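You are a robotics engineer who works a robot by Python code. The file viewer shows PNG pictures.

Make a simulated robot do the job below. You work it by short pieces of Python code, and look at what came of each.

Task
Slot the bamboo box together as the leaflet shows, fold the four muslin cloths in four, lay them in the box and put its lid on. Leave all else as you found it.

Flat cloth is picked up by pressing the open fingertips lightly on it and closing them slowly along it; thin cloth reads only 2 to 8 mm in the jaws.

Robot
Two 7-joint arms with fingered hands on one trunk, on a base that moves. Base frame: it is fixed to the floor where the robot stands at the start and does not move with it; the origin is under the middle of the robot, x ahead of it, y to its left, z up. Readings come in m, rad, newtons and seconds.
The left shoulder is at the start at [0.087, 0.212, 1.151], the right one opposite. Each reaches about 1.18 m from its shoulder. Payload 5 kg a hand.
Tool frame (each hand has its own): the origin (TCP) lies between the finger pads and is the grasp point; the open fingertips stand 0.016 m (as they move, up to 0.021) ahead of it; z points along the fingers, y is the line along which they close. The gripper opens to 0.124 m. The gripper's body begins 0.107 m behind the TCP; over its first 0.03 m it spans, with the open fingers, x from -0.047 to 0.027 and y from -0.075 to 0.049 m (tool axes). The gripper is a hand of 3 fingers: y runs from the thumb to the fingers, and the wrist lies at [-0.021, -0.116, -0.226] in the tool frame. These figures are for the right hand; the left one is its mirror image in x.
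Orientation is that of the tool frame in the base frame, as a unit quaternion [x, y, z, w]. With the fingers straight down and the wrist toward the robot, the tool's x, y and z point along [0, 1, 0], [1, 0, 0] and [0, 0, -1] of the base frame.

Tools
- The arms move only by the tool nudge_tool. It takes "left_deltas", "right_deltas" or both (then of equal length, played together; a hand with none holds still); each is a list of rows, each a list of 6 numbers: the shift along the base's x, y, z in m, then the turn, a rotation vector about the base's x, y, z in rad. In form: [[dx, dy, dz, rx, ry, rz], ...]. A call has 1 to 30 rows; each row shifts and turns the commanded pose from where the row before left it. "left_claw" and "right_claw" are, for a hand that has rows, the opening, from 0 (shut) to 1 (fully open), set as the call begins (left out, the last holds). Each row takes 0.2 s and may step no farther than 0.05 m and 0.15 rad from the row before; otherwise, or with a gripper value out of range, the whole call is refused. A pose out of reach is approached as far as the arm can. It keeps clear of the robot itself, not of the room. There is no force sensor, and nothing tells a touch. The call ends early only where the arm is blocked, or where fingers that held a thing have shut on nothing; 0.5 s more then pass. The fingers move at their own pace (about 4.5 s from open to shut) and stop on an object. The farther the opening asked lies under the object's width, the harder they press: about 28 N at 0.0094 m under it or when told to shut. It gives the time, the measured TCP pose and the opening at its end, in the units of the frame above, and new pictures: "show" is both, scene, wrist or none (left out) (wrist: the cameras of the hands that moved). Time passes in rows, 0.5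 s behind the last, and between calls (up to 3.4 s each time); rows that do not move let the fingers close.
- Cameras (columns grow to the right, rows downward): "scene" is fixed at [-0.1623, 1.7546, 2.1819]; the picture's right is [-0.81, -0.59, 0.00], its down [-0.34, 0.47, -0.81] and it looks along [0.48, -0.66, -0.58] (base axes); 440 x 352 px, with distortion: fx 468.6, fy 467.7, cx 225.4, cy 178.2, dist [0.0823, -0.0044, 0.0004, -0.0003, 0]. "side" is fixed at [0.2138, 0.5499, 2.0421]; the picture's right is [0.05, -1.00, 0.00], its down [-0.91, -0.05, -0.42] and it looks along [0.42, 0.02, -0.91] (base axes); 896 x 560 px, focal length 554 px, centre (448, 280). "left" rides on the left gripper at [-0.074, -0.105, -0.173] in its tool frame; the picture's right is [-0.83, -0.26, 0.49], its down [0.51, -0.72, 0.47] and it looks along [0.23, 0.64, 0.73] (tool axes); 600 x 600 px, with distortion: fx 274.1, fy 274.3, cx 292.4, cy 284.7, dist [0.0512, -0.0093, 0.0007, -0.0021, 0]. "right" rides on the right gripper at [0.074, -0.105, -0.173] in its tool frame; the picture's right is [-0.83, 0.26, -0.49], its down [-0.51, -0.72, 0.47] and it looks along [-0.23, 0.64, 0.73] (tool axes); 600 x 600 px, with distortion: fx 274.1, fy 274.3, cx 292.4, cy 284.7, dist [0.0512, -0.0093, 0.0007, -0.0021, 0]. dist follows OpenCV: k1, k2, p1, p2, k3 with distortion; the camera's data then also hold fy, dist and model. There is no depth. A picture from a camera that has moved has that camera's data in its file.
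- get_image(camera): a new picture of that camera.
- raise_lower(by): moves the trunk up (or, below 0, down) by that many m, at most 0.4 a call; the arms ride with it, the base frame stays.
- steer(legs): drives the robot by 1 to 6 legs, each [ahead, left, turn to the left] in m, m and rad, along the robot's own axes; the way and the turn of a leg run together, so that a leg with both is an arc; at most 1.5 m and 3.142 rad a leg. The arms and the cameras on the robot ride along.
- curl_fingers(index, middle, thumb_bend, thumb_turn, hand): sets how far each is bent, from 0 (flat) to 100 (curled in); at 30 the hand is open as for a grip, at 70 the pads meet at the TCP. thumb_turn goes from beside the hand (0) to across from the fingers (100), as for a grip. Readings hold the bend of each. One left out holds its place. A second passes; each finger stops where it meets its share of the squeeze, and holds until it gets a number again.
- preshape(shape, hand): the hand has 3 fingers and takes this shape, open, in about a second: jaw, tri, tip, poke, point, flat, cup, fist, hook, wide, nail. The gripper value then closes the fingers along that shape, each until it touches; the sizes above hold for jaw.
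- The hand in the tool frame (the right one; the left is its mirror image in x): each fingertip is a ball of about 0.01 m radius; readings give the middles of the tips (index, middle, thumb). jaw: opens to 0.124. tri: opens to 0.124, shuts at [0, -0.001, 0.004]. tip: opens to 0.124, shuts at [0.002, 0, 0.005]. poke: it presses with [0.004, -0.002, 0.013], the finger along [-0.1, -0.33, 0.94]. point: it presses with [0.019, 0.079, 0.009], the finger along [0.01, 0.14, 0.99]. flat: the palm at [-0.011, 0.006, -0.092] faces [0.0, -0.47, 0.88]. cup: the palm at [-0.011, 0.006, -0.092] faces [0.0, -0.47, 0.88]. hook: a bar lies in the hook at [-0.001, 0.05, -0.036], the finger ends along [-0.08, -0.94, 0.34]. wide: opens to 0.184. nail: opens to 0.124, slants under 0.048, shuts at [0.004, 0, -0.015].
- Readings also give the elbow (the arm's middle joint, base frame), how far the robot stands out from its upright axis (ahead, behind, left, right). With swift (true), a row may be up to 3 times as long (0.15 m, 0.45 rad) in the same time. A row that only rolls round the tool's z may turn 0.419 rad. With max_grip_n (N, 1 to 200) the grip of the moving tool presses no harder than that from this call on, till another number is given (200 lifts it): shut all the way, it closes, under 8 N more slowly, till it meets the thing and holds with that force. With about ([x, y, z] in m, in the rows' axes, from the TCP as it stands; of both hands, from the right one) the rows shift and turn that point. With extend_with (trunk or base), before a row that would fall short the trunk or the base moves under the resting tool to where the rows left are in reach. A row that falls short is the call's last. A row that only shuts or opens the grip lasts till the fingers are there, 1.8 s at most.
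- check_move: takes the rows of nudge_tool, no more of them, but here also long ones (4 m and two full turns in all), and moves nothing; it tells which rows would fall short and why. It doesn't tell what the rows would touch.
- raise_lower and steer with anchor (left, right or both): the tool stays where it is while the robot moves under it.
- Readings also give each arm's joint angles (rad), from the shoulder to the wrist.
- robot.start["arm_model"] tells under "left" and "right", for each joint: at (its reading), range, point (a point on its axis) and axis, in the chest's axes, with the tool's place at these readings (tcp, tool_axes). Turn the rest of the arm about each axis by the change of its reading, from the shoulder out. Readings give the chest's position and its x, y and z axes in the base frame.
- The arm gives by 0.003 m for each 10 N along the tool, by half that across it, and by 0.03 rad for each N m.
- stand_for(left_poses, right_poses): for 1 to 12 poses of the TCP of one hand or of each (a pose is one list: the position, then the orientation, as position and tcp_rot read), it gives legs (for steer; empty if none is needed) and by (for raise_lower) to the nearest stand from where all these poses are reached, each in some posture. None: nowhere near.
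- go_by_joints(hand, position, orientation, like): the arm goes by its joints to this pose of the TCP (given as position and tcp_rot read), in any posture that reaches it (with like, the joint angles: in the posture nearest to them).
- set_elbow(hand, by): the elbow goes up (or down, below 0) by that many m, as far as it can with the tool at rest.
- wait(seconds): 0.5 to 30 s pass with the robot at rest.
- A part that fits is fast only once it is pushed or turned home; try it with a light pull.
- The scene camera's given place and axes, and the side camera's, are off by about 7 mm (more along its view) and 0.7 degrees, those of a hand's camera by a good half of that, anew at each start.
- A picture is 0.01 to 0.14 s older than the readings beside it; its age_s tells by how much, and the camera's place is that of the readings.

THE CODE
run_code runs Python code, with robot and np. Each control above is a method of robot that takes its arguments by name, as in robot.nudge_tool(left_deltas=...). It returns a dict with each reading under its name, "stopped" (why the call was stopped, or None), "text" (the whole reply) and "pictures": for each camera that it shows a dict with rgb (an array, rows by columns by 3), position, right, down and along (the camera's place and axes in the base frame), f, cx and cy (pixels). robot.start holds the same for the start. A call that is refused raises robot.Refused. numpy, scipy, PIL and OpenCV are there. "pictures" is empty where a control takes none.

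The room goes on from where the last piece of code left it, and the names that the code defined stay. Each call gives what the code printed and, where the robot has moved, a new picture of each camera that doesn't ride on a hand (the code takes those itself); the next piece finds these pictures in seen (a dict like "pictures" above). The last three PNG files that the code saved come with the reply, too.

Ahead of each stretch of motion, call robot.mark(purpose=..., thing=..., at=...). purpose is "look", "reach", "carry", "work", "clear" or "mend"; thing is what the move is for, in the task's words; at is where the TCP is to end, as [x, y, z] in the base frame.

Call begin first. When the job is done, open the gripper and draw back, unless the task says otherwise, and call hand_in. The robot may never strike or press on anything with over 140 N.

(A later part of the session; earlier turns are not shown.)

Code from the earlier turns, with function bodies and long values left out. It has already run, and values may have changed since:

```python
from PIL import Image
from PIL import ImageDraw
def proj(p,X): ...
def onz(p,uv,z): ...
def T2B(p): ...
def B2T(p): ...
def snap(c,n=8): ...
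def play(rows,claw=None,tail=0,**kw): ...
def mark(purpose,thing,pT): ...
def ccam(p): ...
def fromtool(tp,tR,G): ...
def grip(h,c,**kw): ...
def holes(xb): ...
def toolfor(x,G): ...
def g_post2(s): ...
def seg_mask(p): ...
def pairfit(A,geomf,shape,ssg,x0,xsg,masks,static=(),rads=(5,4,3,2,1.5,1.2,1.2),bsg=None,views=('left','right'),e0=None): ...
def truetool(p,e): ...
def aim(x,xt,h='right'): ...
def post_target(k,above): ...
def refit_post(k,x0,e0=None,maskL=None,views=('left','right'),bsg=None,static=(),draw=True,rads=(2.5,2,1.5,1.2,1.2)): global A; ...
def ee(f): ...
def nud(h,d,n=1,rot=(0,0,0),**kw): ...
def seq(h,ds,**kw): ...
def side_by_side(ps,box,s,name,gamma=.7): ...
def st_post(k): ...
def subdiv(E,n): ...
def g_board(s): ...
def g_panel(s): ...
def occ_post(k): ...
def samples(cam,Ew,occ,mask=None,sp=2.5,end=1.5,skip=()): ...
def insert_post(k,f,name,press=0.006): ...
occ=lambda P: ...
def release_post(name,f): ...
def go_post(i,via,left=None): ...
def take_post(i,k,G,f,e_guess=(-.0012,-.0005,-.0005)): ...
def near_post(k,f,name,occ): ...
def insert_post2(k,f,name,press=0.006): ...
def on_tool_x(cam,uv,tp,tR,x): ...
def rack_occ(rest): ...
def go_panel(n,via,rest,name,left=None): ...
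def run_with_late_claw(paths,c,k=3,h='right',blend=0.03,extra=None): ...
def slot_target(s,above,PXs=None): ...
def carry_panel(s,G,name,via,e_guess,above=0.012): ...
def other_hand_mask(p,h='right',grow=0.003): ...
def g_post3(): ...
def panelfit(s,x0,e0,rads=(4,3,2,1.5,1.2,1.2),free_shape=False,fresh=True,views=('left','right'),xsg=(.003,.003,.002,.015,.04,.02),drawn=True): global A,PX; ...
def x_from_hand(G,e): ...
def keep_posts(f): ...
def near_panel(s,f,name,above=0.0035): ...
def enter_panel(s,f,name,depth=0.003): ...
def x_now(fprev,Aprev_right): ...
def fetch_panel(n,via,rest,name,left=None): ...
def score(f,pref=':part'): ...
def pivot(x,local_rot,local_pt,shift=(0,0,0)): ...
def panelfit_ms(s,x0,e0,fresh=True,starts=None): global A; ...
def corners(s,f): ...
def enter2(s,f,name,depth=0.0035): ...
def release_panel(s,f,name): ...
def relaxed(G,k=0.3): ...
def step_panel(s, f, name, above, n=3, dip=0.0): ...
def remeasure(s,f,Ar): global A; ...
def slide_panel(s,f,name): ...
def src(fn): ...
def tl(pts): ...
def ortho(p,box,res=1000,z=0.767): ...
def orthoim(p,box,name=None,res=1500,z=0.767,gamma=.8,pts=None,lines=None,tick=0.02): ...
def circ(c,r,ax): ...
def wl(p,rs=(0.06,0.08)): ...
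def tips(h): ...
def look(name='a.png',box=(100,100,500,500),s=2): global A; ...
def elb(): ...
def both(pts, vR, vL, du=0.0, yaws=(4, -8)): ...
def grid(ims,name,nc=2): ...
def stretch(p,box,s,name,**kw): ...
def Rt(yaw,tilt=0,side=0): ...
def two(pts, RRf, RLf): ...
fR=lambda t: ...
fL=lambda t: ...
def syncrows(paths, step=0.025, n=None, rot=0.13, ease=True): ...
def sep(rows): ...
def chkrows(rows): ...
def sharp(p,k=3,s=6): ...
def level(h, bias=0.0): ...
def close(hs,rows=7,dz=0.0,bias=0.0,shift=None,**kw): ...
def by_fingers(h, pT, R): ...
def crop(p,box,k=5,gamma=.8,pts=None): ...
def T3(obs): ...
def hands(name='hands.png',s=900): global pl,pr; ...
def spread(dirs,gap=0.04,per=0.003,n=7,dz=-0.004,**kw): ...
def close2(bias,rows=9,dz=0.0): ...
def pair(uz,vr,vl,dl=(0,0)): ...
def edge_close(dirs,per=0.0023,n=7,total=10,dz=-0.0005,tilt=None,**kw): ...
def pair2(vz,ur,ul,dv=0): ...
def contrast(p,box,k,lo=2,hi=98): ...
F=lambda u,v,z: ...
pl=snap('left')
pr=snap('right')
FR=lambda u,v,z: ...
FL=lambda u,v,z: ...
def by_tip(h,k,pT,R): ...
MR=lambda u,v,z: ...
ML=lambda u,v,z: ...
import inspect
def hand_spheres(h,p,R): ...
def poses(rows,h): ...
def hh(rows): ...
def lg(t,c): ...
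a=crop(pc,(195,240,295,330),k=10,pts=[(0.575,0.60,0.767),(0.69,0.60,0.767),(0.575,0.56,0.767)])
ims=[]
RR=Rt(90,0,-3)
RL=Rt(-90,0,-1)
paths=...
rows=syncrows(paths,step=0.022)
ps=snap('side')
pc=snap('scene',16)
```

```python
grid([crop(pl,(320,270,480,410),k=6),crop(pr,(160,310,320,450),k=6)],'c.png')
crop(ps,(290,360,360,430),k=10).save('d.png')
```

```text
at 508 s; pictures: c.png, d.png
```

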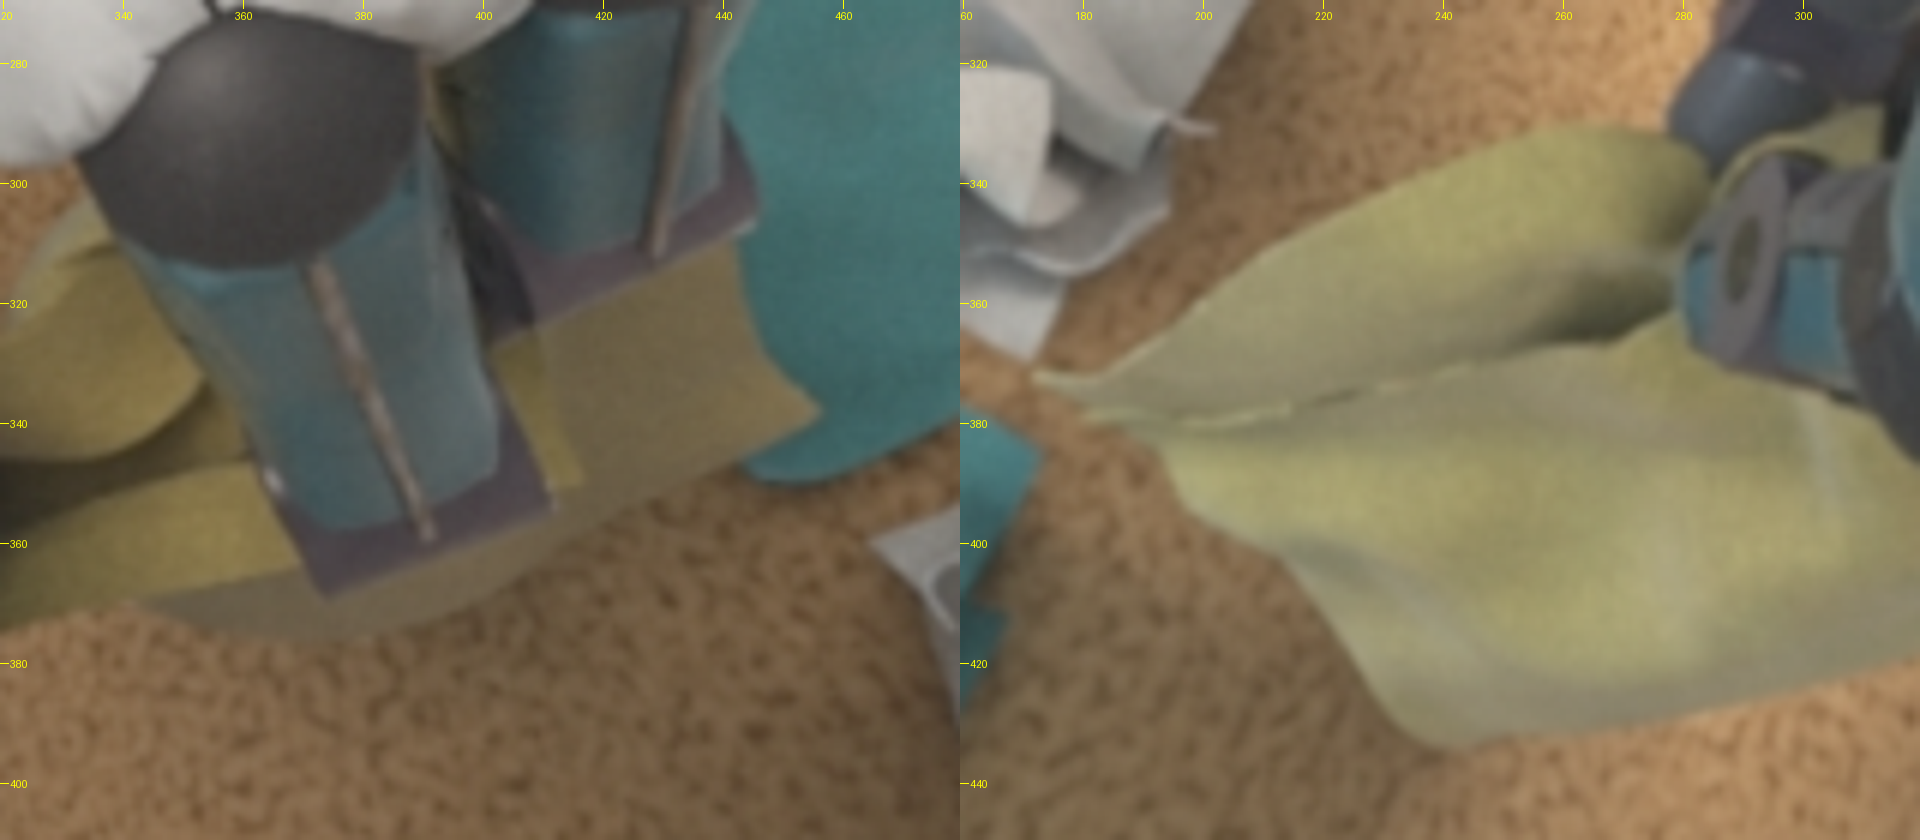

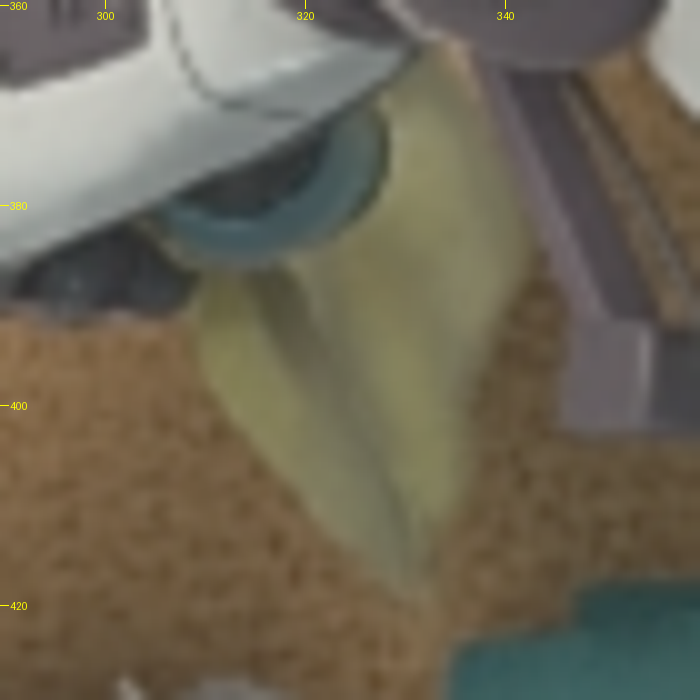

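```python
print('base near',T3([(pl,(456,338)),(pr,(171.5,372))]))
print('base near 3',T3([(pl,(456,338)),(pr,(171.5,372)),(ps,(332,423)),(pc,(244.5,309))]))
print('F corner',T3([(pr,(237,433)),(ps,(343,384))]))
def onv(p,px,v):
    a=B2T(onz(ccam(p),np.array([px],float),0.70)[0]); b=B2T(onz(ccam(p),np.array([px],float),0.95)[0]); return a+(b-a)*(v-a[1])/(b[1]-a[1])
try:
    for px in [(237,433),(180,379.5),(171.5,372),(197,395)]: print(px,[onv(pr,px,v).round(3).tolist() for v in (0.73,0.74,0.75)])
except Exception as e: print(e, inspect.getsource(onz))
```

```text
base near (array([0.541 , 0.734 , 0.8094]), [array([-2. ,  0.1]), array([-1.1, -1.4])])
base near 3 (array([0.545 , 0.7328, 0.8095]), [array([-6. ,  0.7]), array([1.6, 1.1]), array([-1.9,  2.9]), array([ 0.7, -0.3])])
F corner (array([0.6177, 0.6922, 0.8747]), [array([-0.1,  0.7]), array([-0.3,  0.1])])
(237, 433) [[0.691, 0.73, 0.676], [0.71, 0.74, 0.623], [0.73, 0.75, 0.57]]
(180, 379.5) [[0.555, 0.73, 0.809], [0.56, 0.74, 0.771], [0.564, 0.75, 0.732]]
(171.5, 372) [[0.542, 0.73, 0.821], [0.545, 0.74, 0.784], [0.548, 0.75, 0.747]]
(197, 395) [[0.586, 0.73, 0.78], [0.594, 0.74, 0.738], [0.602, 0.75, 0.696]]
at 508 s; pictures: none, as the robot has not moved
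```

```python
RR=Rt(90,0,-8); RL=Rt(-90,0,3)
paths={'right':[((0.620,0.785,0.968),RR)],'left':[((0.690,0.790,0.998),RL)]}
rows=syncrows(paths,step=0.012); print(hh(rows),sep(rows).round(3)); chkrows(rows)
mark('work','yellow muslin cloth',(0.620,0.785,0.968))
play(rows,tail=2)
ps=snap('side'); pc=snap('scene',16); hands()
grid([crop(pl,(300,270,500,450),k=5),crop(pr,(160,300,360,480),k=5)],'c.png')
crop(ps,(270,340,350,430),k=10).save('d.png')
```

```text
[0.015 0.014 0.013 0.013 0.013 0.013] [0.075 0.075 0.075 0.075 0.076 0.076]
6 rows ok
right uvz [0.6225 0.7855 0.9709] meas-cmd mm [2.5 0.5 2.9] deg [-0.1  -0.05  0.34] gap 0.0 t 509.5
left uvz [0.6905 0.7896 0.9969] meas-cmd mm [ 0.5 -0.4 -1.1] deg [-0.11  0.25  0.21] gap 0.0 t 509.5
at 510 s; pictures: scene, side, hands.png, c.png, d.png
```

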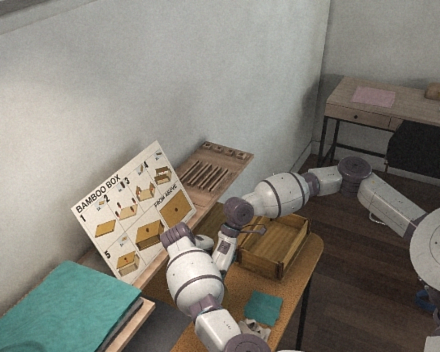

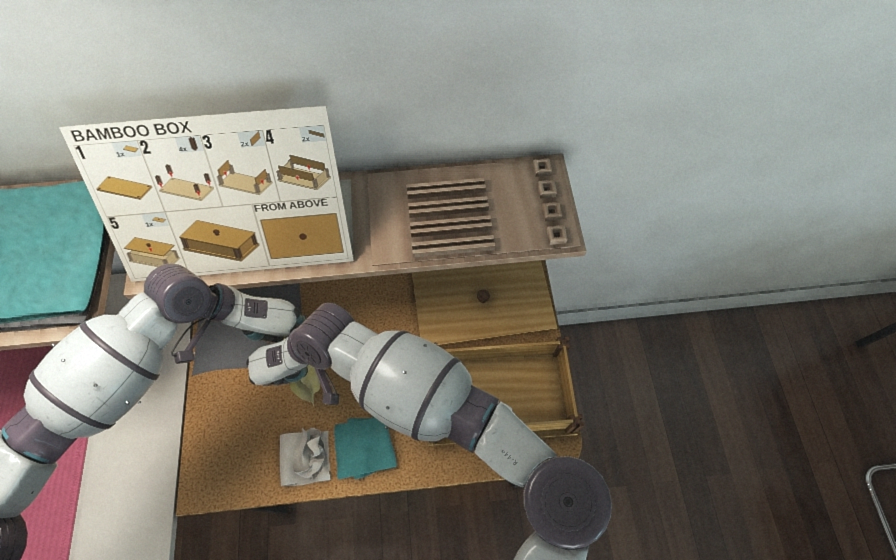

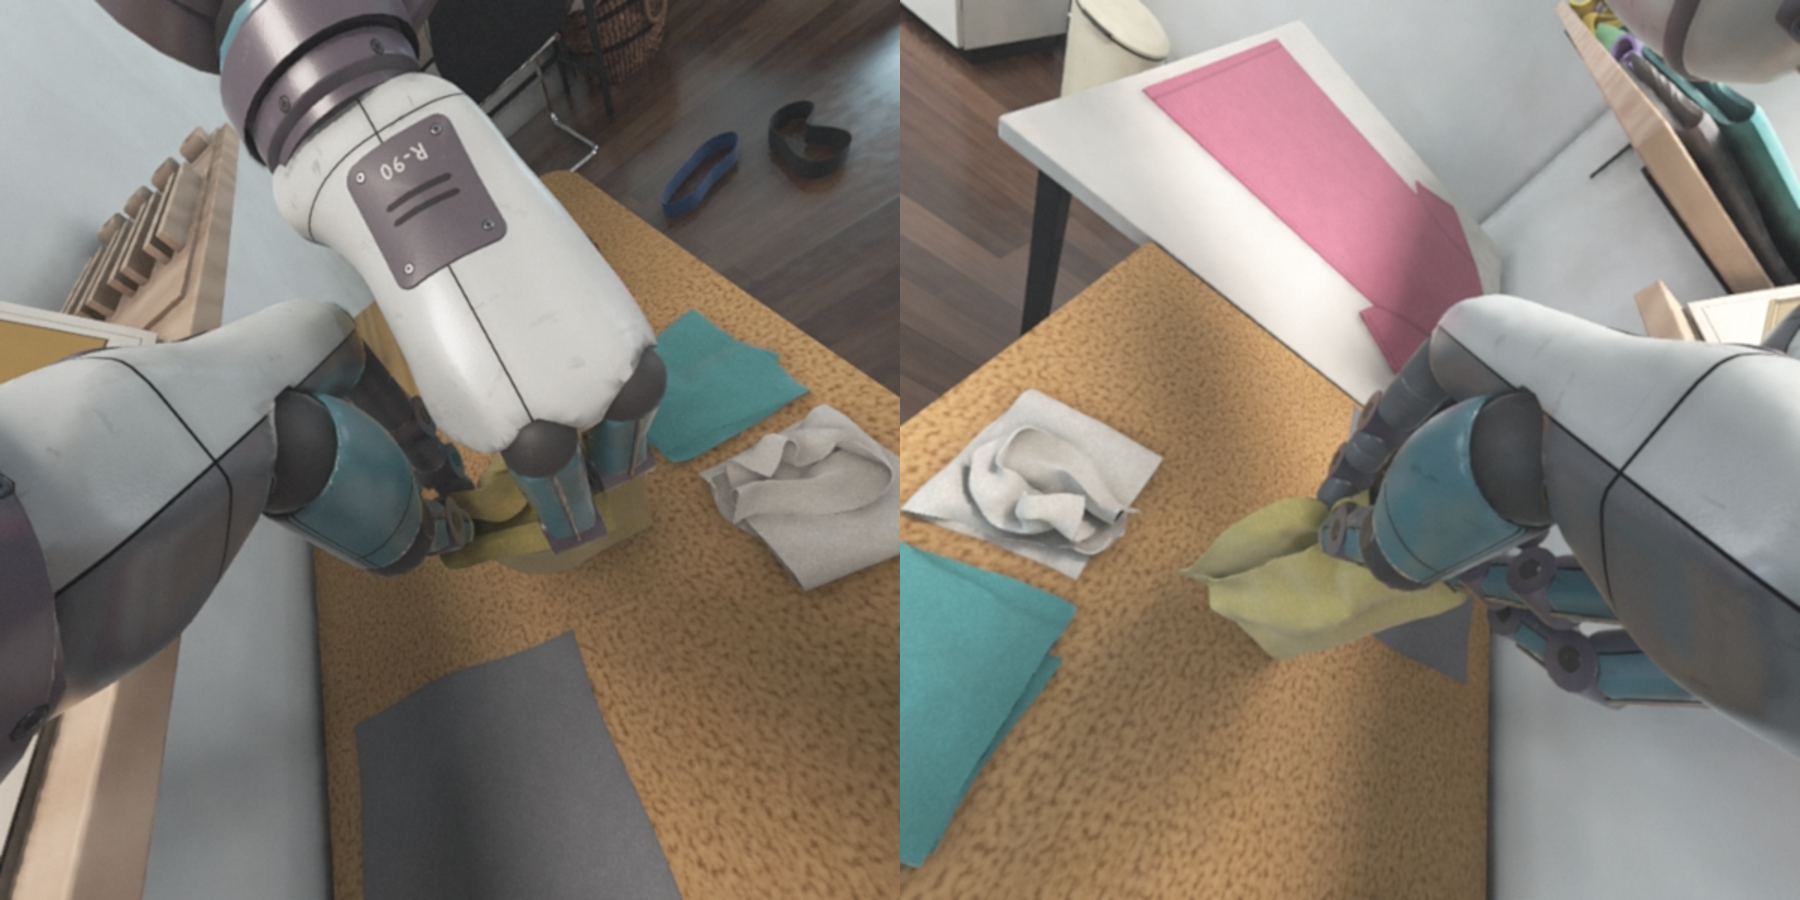

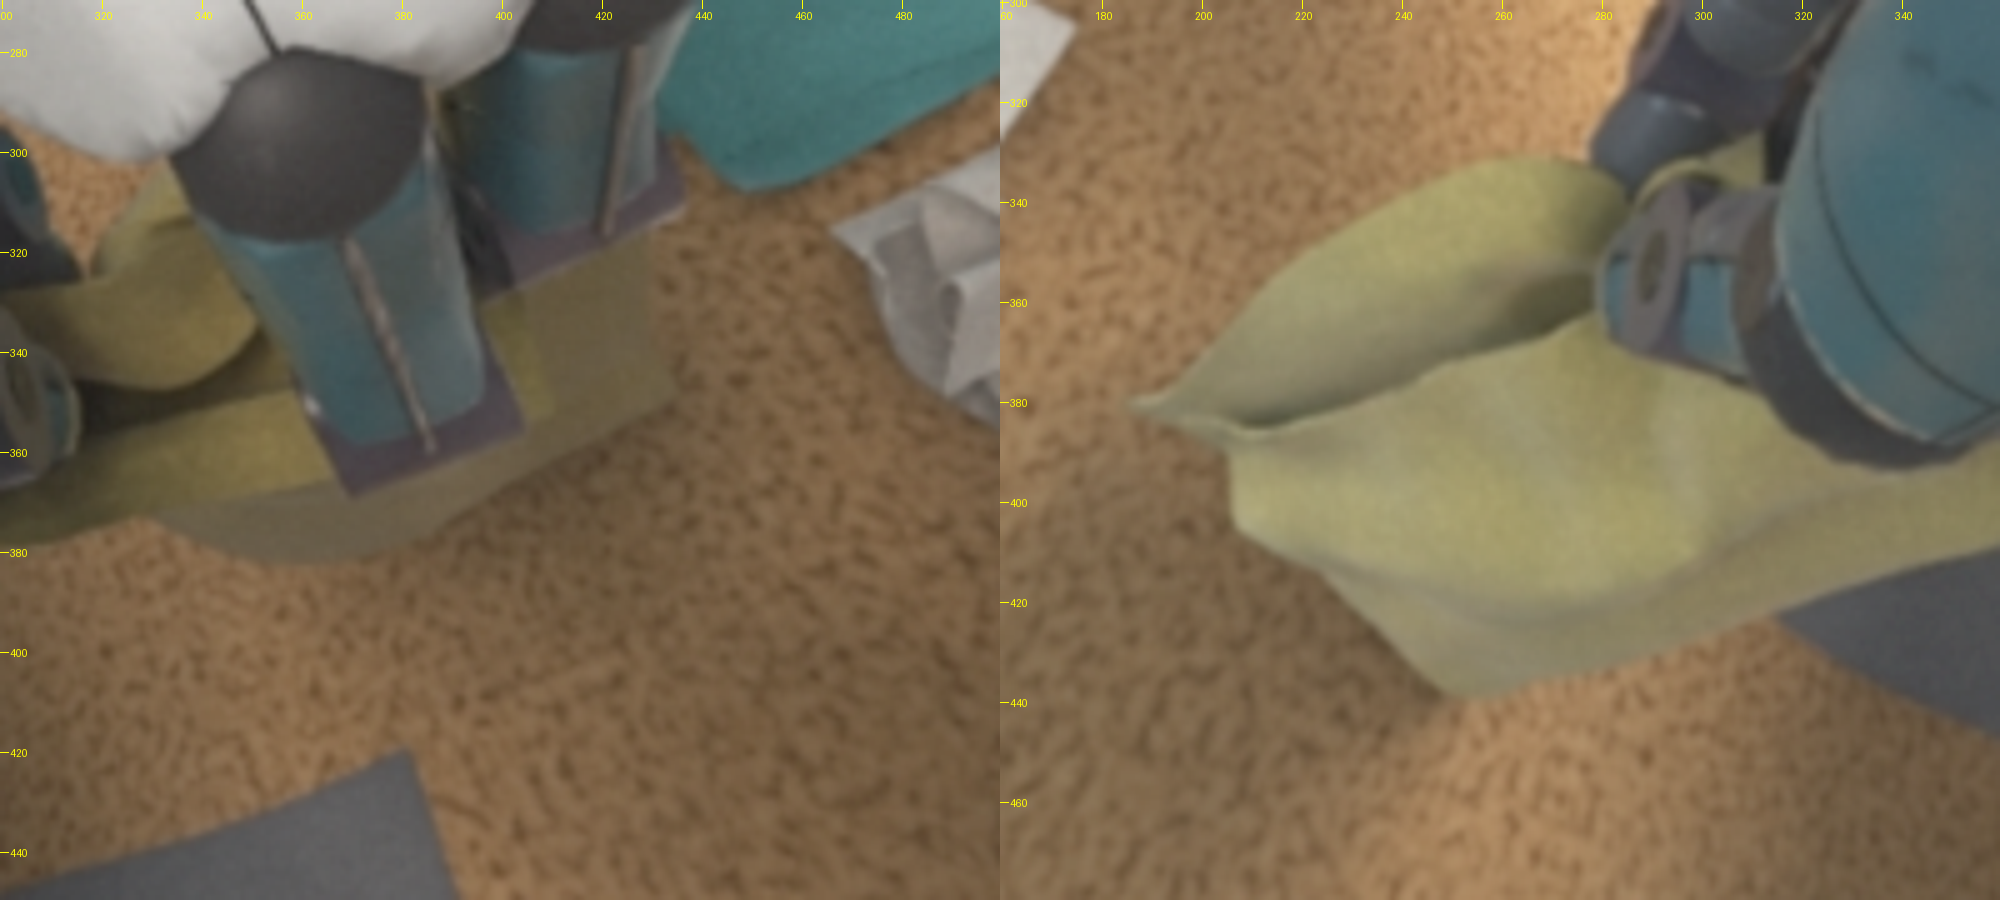

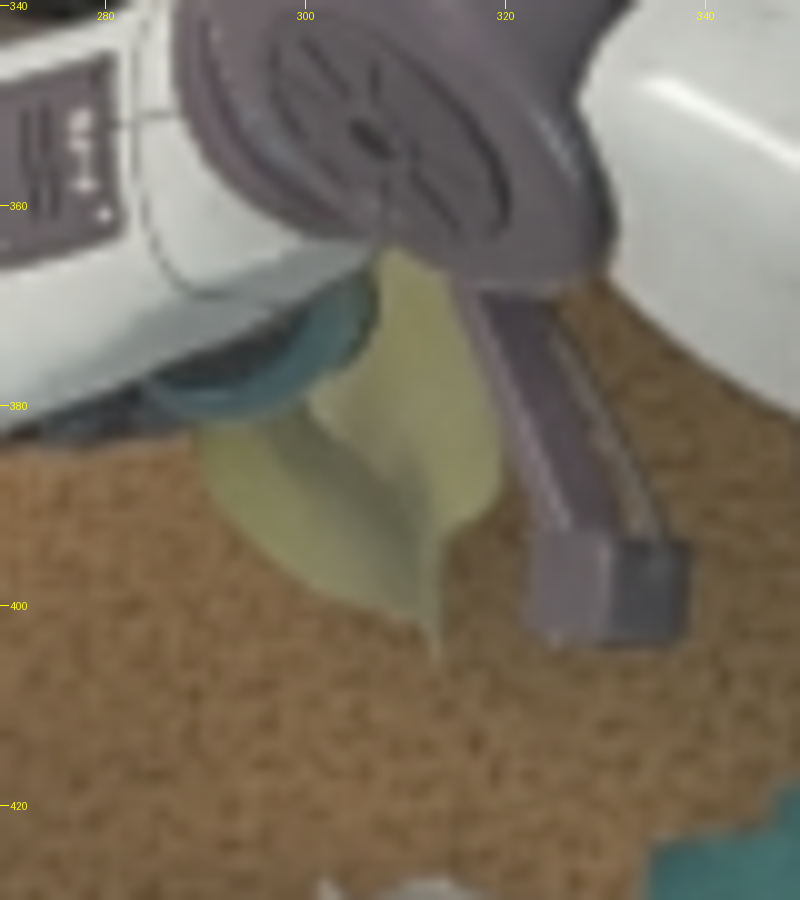

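```python
print('base near',T3([(pl,(435,348)),(pr,(185.5,380))]))
for px in [(250,439),(224,414),(207,405)]:
    print(px,[B2T(onz(ccam(pr),np.array([px],float),z)[0]).round(3).tolist() for z in (0.767,0.785,0.80,0.82)])
print(proj(ccam(ps),T2B((0.68,0.765,0.78))[None]))
```

```text
base near (array([0.5977, 0.7768, 0.7899]), [array([-2.6,  0.1]), array([-1.5, -1.9])])
(250, 439) [[0.716, 0.755, 0.767], [0.706, 0.752, 0.785], [0.698, 0.749, 0.8], [0.688, 0.745, 0.82]]
(224, 414) [[0.669, 0.767, 0.767], [0.662, 0.763, 0.785], [0.656, 0.76, 0.8], [0.648, 0.755, 0.82]]
(207, 405) [[0.644, 0.768, 0.767], [0.638, 0.764, 0.785], [0.633, 0.76, 0.8], [0.627, 0.756, 0.82]]
[[317.6715 371.5004]]
at 510 s; pictures: none, as the robot has not moved
```

```python
pts=[(0.750,0.955),(0.705,0.925),(0.665,0.886),(0.626,0.838)]
paths={'right':[((0.620,v,z),RR) for v,z in pts],'left':[((0.689,v+dv,z+dz),RL) for (v,z),dv,dz in zip(pts,(0.002,-0.004,-0.009,-0.012),(0.028,0.027,0.026,0.025))]}
rows=syncrows(paths,step=0.016); print(hh(rows),sep(rows).round(3)); chkrows(rows)
mark('work','yellow muslin cloth',(0.620,0.626,0.838))
play(rows); elb()
ps=snap('side'); hands()
grid([orthoim(p,(0.54,0.76,0.54,0.86),res=2800) for p in (pl,pr)],'o2.png')
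```

```text
[0.013 0.012 0.012 0.012 0.012 0.012 0.012 0.012 0.012 0.013 0.013 0.013 0.013 0.013 0.013] [0.076 0.075 0.075 0.074 0.074 0.074 0.074 0.074 0.074 0.074 0.074 0.074 0.074 0.074 0.074]
15 rows ok
right uvz [0.6215 0.6259 0.8385] meas-cmd mm [ 1.5 -0.1  0.5] deg [-0.07  0.18  0.23] gap 0.0 t 513.3
left uvz [0.6908 0.6148 0.8634] meas-cmd mm [1.8 0.8 0.4] deg [-0.11  0.25  0.21] gap 0.0 t 513.3
elbows [0.3887 1.0421 1.1319] [0.2657 0.2457 1.1411]
at 513 s; pictures: scene, side, hands.png, o2.png
```

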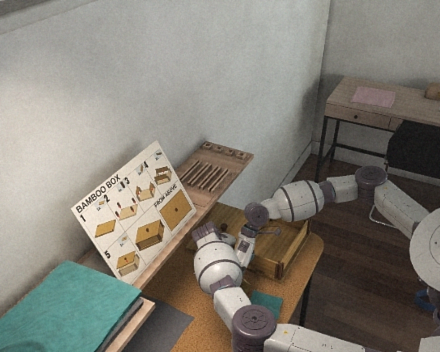

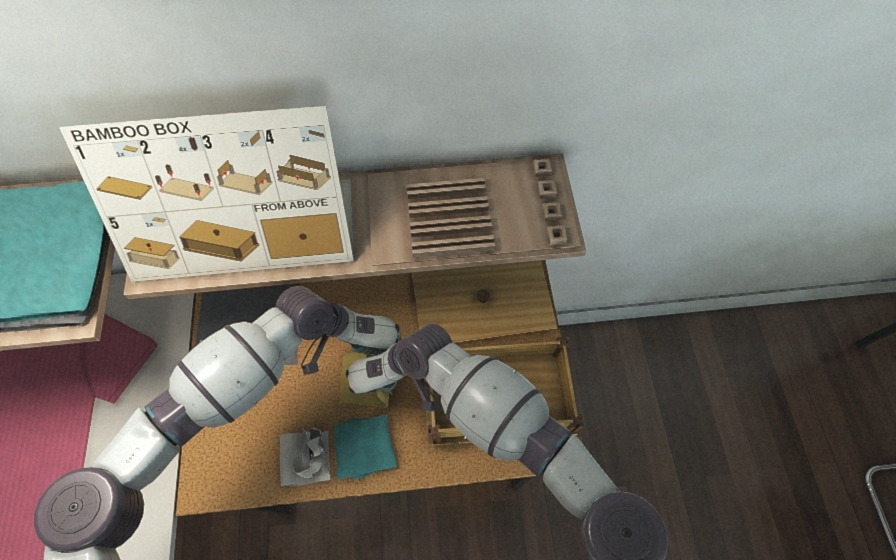

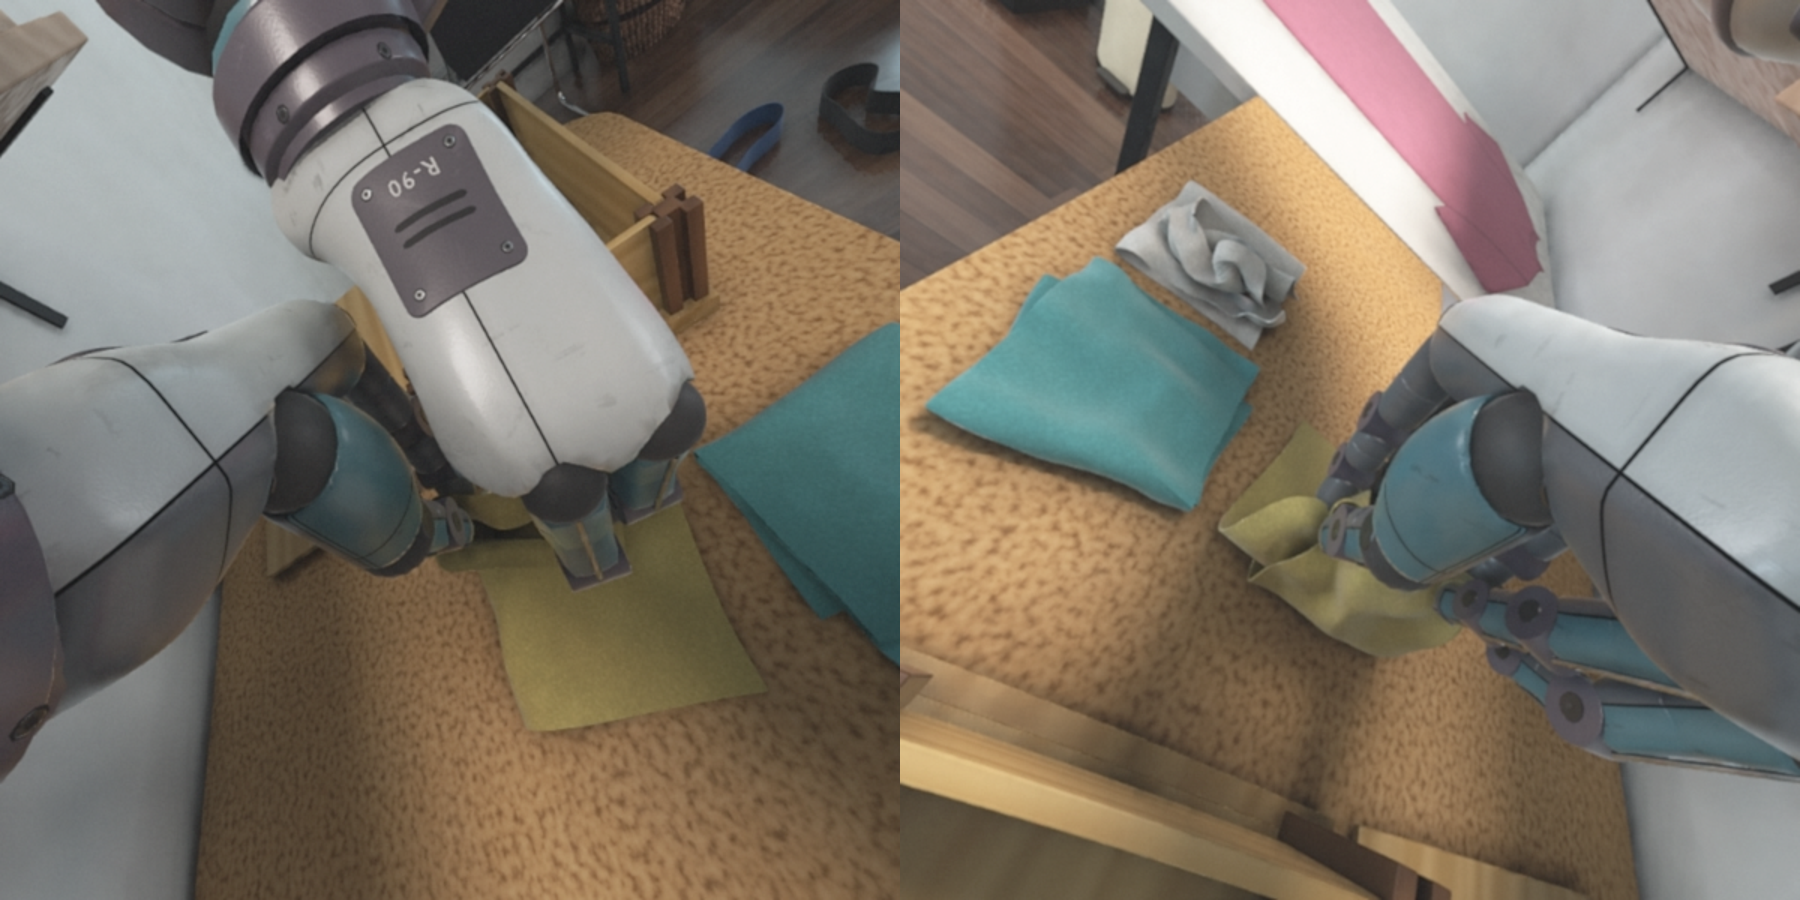

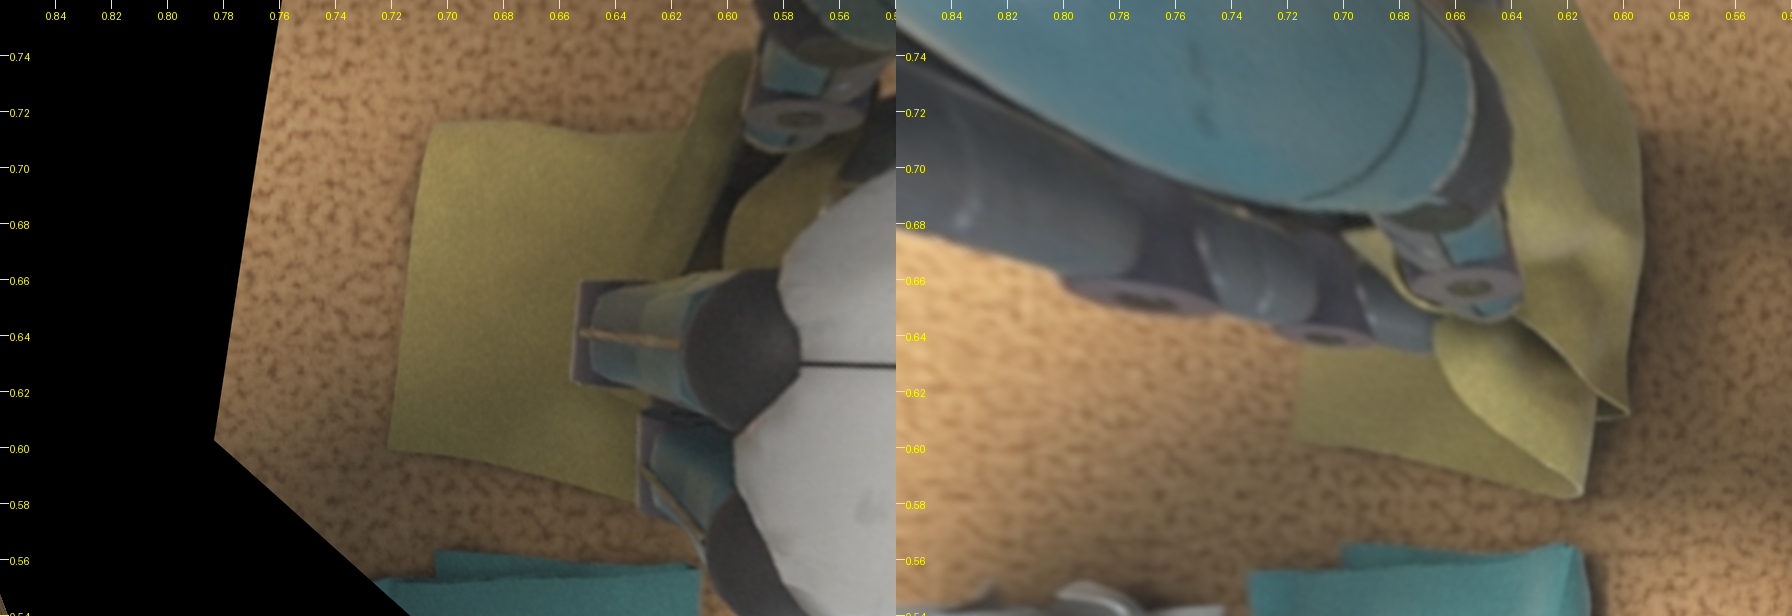

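```python
R1=Rt(90,-8,-7); L1=Rt(-90,8,2)
print(B2T(R1[:,2]),B2T(L1[:,2]))
R1=Rt(90,8,-7); L1=Rt(-90,-8,2)
print(B2T(R1[:,2]),B2T(L1[:,2]))
paths={'right':[((0.620,0.627,0.817),RR),((0.619,0.641,0.801),R1),((0.618,0.657,0.794),R1)],
       'left':[((0.690,0.620,0.838),RL),((0.692,0.645,0.812),L1),((0.692,0.668,0.796),L1)]}
rows=syncrows(paths,step=0.012); print(hh(rows),sep(rows).round(3)); chkrows(rows)
mark('work','yellow muslin cloth',(0.618,0.657,0.794))
play(rows)
hands()
grid([orthoim(p,(0.54,0.76,0.54,0.80),res=3400) for p in (pl,pr)],'o2.png')
```

```text
[ 0.1219 -0.1381 -0.9829] [ 0.0349 -0.1391 -0.9897]
[ 0.1219  0.1381 -0.9829] [ 0.0349  0.1391 -0.9897]
[0.013 0.013 0.014 0.015 0.016 0.018 0.02  0.022 0.022] [0.074 0.074 0.073 0.073 0.074 0.074 0.074 0.075 0.075]
9 rows ok
right uvz [0.6197 0.6577 0.7944] meas-cmd mm [1.7 0.7 0.4] deg [-0.16 -0.09  0.03] gap 0.0 t 515.6
left uvz [0.6933 0.668  0.7972] meas-cmd mm [1.3 0.  1.2] deg [-0.22  0.08  0.37] gap 0.0 t 515.6
at 516 s; pictures: scene, side, hands.png, o2.png
```

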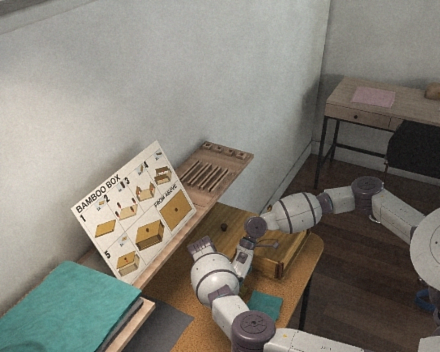

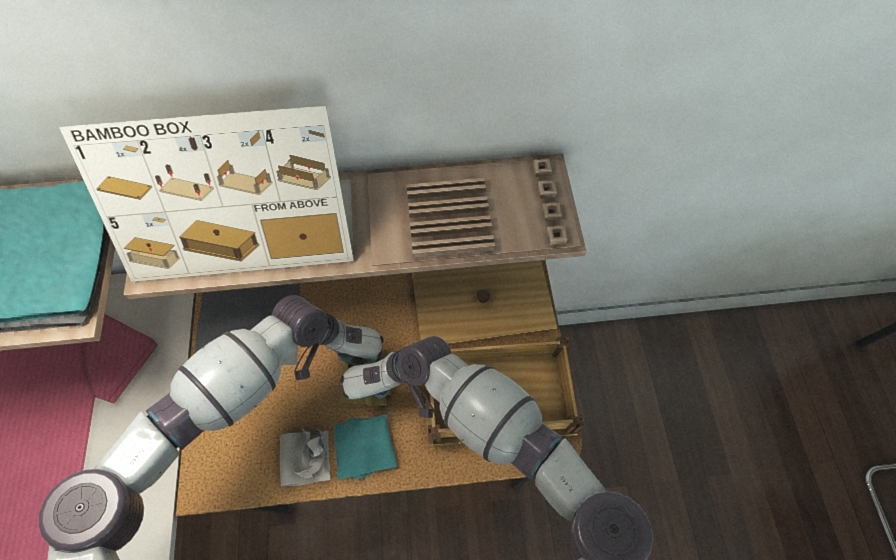

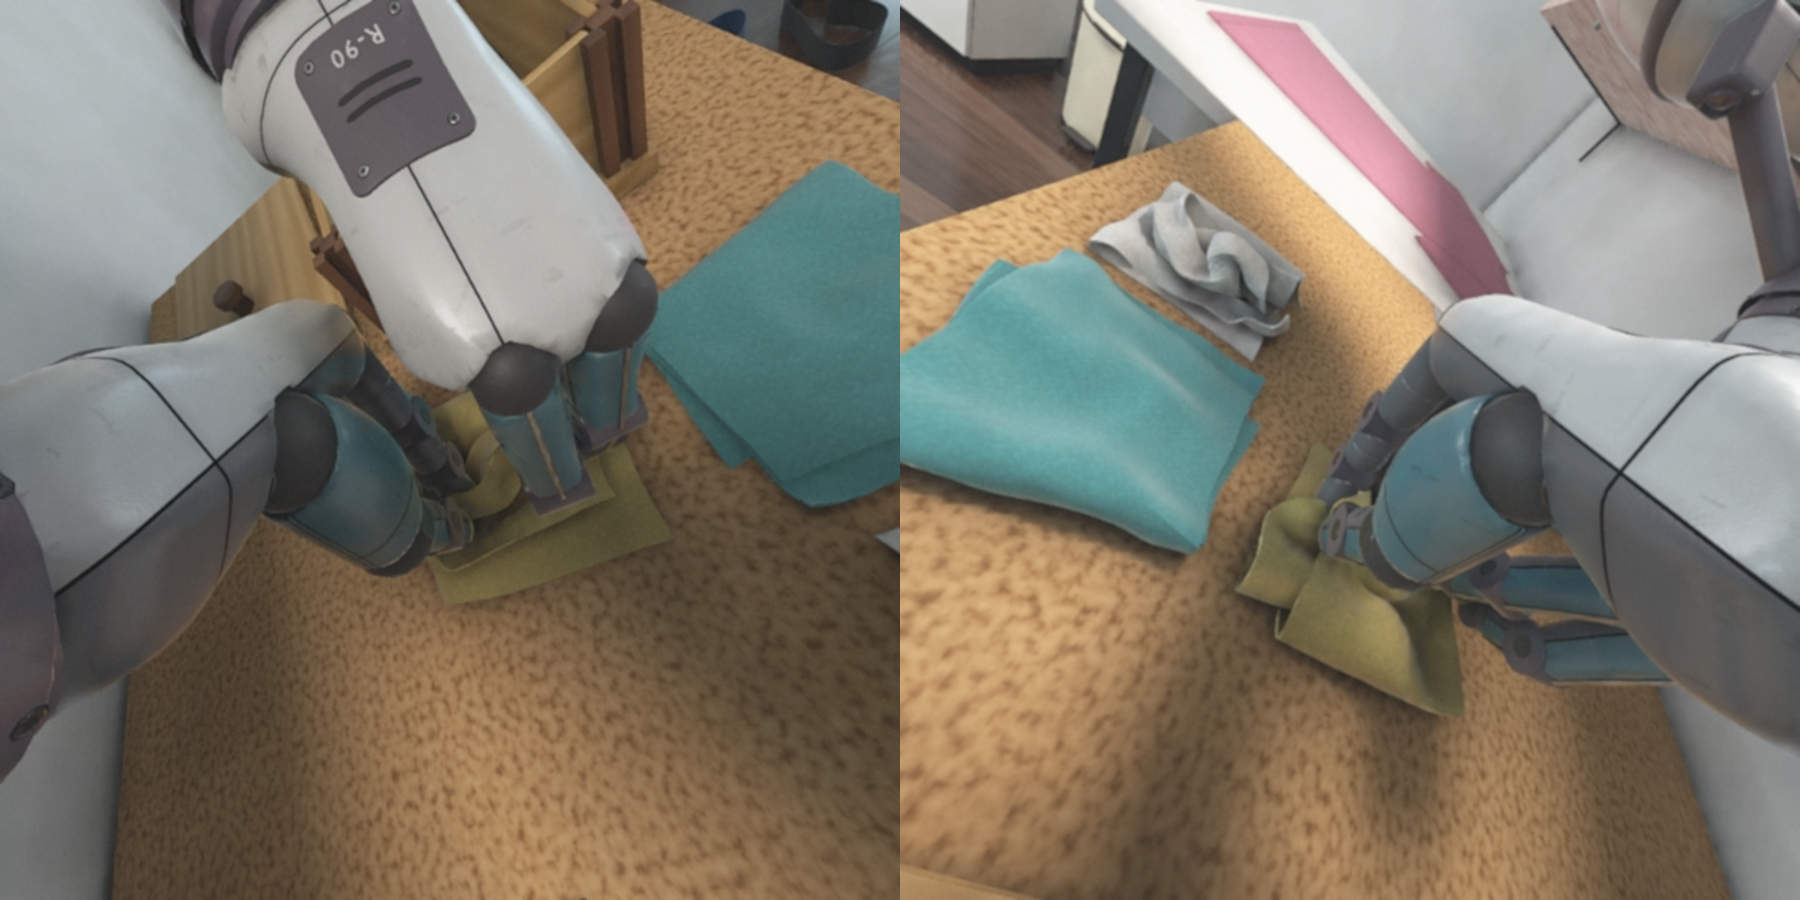

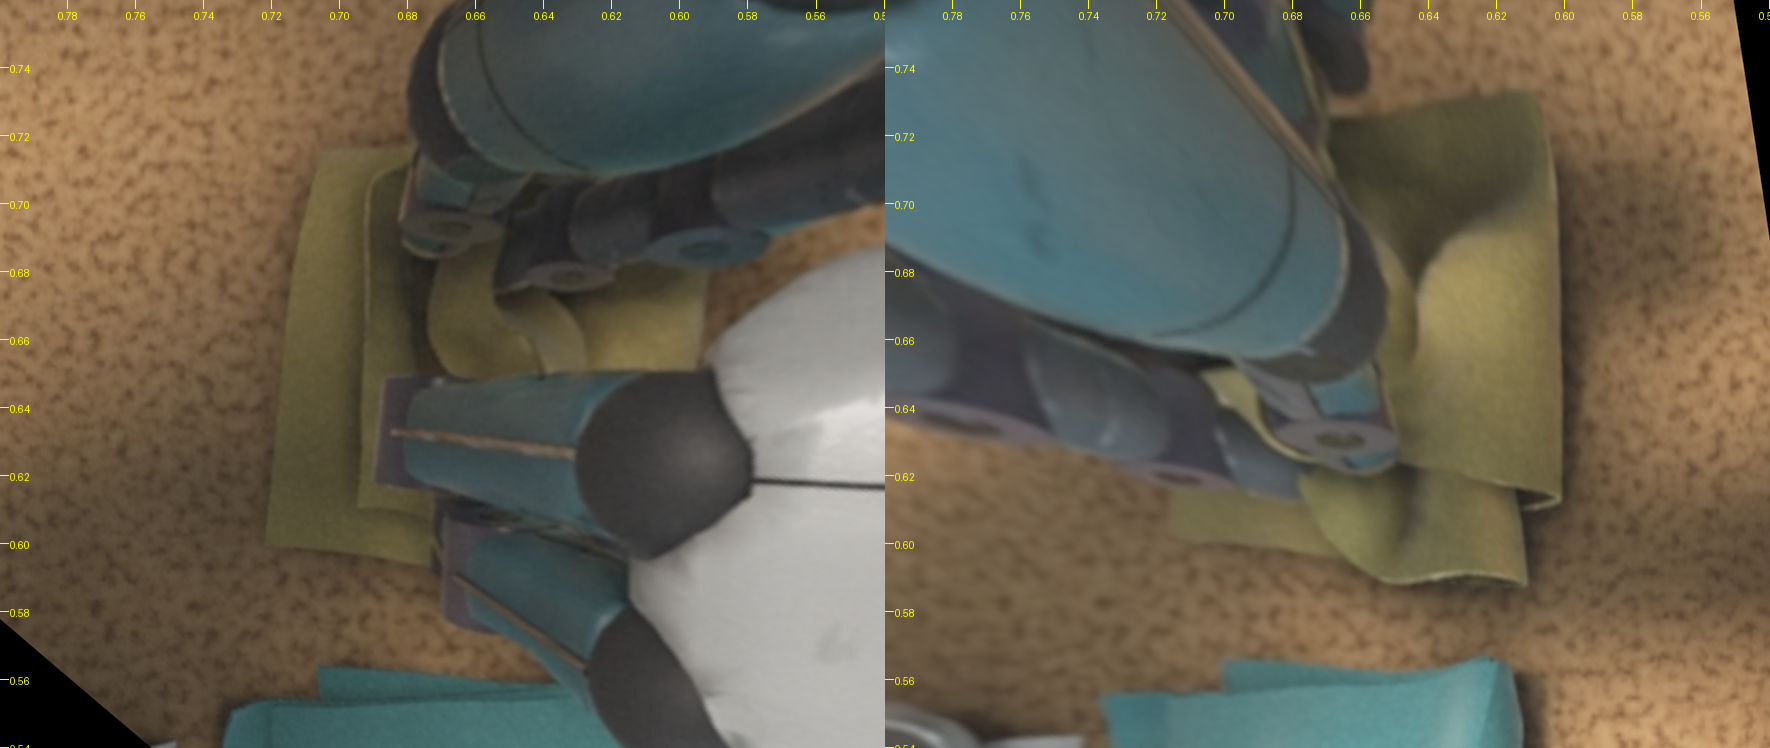

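```python
mark('clear','yellow muslin cloth',(0.618,0.685,0.795))
spread({'right':(0,1),'left':(0,1)},gap=0.05,per=0.0028,n=9,dz=0.001)
hands()
grid([orthoim(p,(0.54,0.76,0.54,0.80),res=3400) for p in (pl,pr)],'o2.png')
```

```text
right uvz [0.6206 0.6824 0.7961] meas-cmd mm [2.6 0.2 1.1] deg [-0.16 -0.09  0.03] gap 0.0495 t 517.7
left uvz [0.6939 0.6945 0.7985] meas-cmd mm [1.9 1.3 1.5] deg [-0.21  0.09  0.26] gap 0.0509 t 517.7
right [[0.6132, 0.7176, 0.7952], [0.6369, 0.7179, 0.7982], [0.6213, 0.6476, 0.7865]]
left [[0.6848, 0.6606, 0.7885], [0.71, 0.6602, 0.789], [0.6943, 0.7302, 0.8002]]
at 518 s; pictures: scene, side, hands.png, o2.png
```

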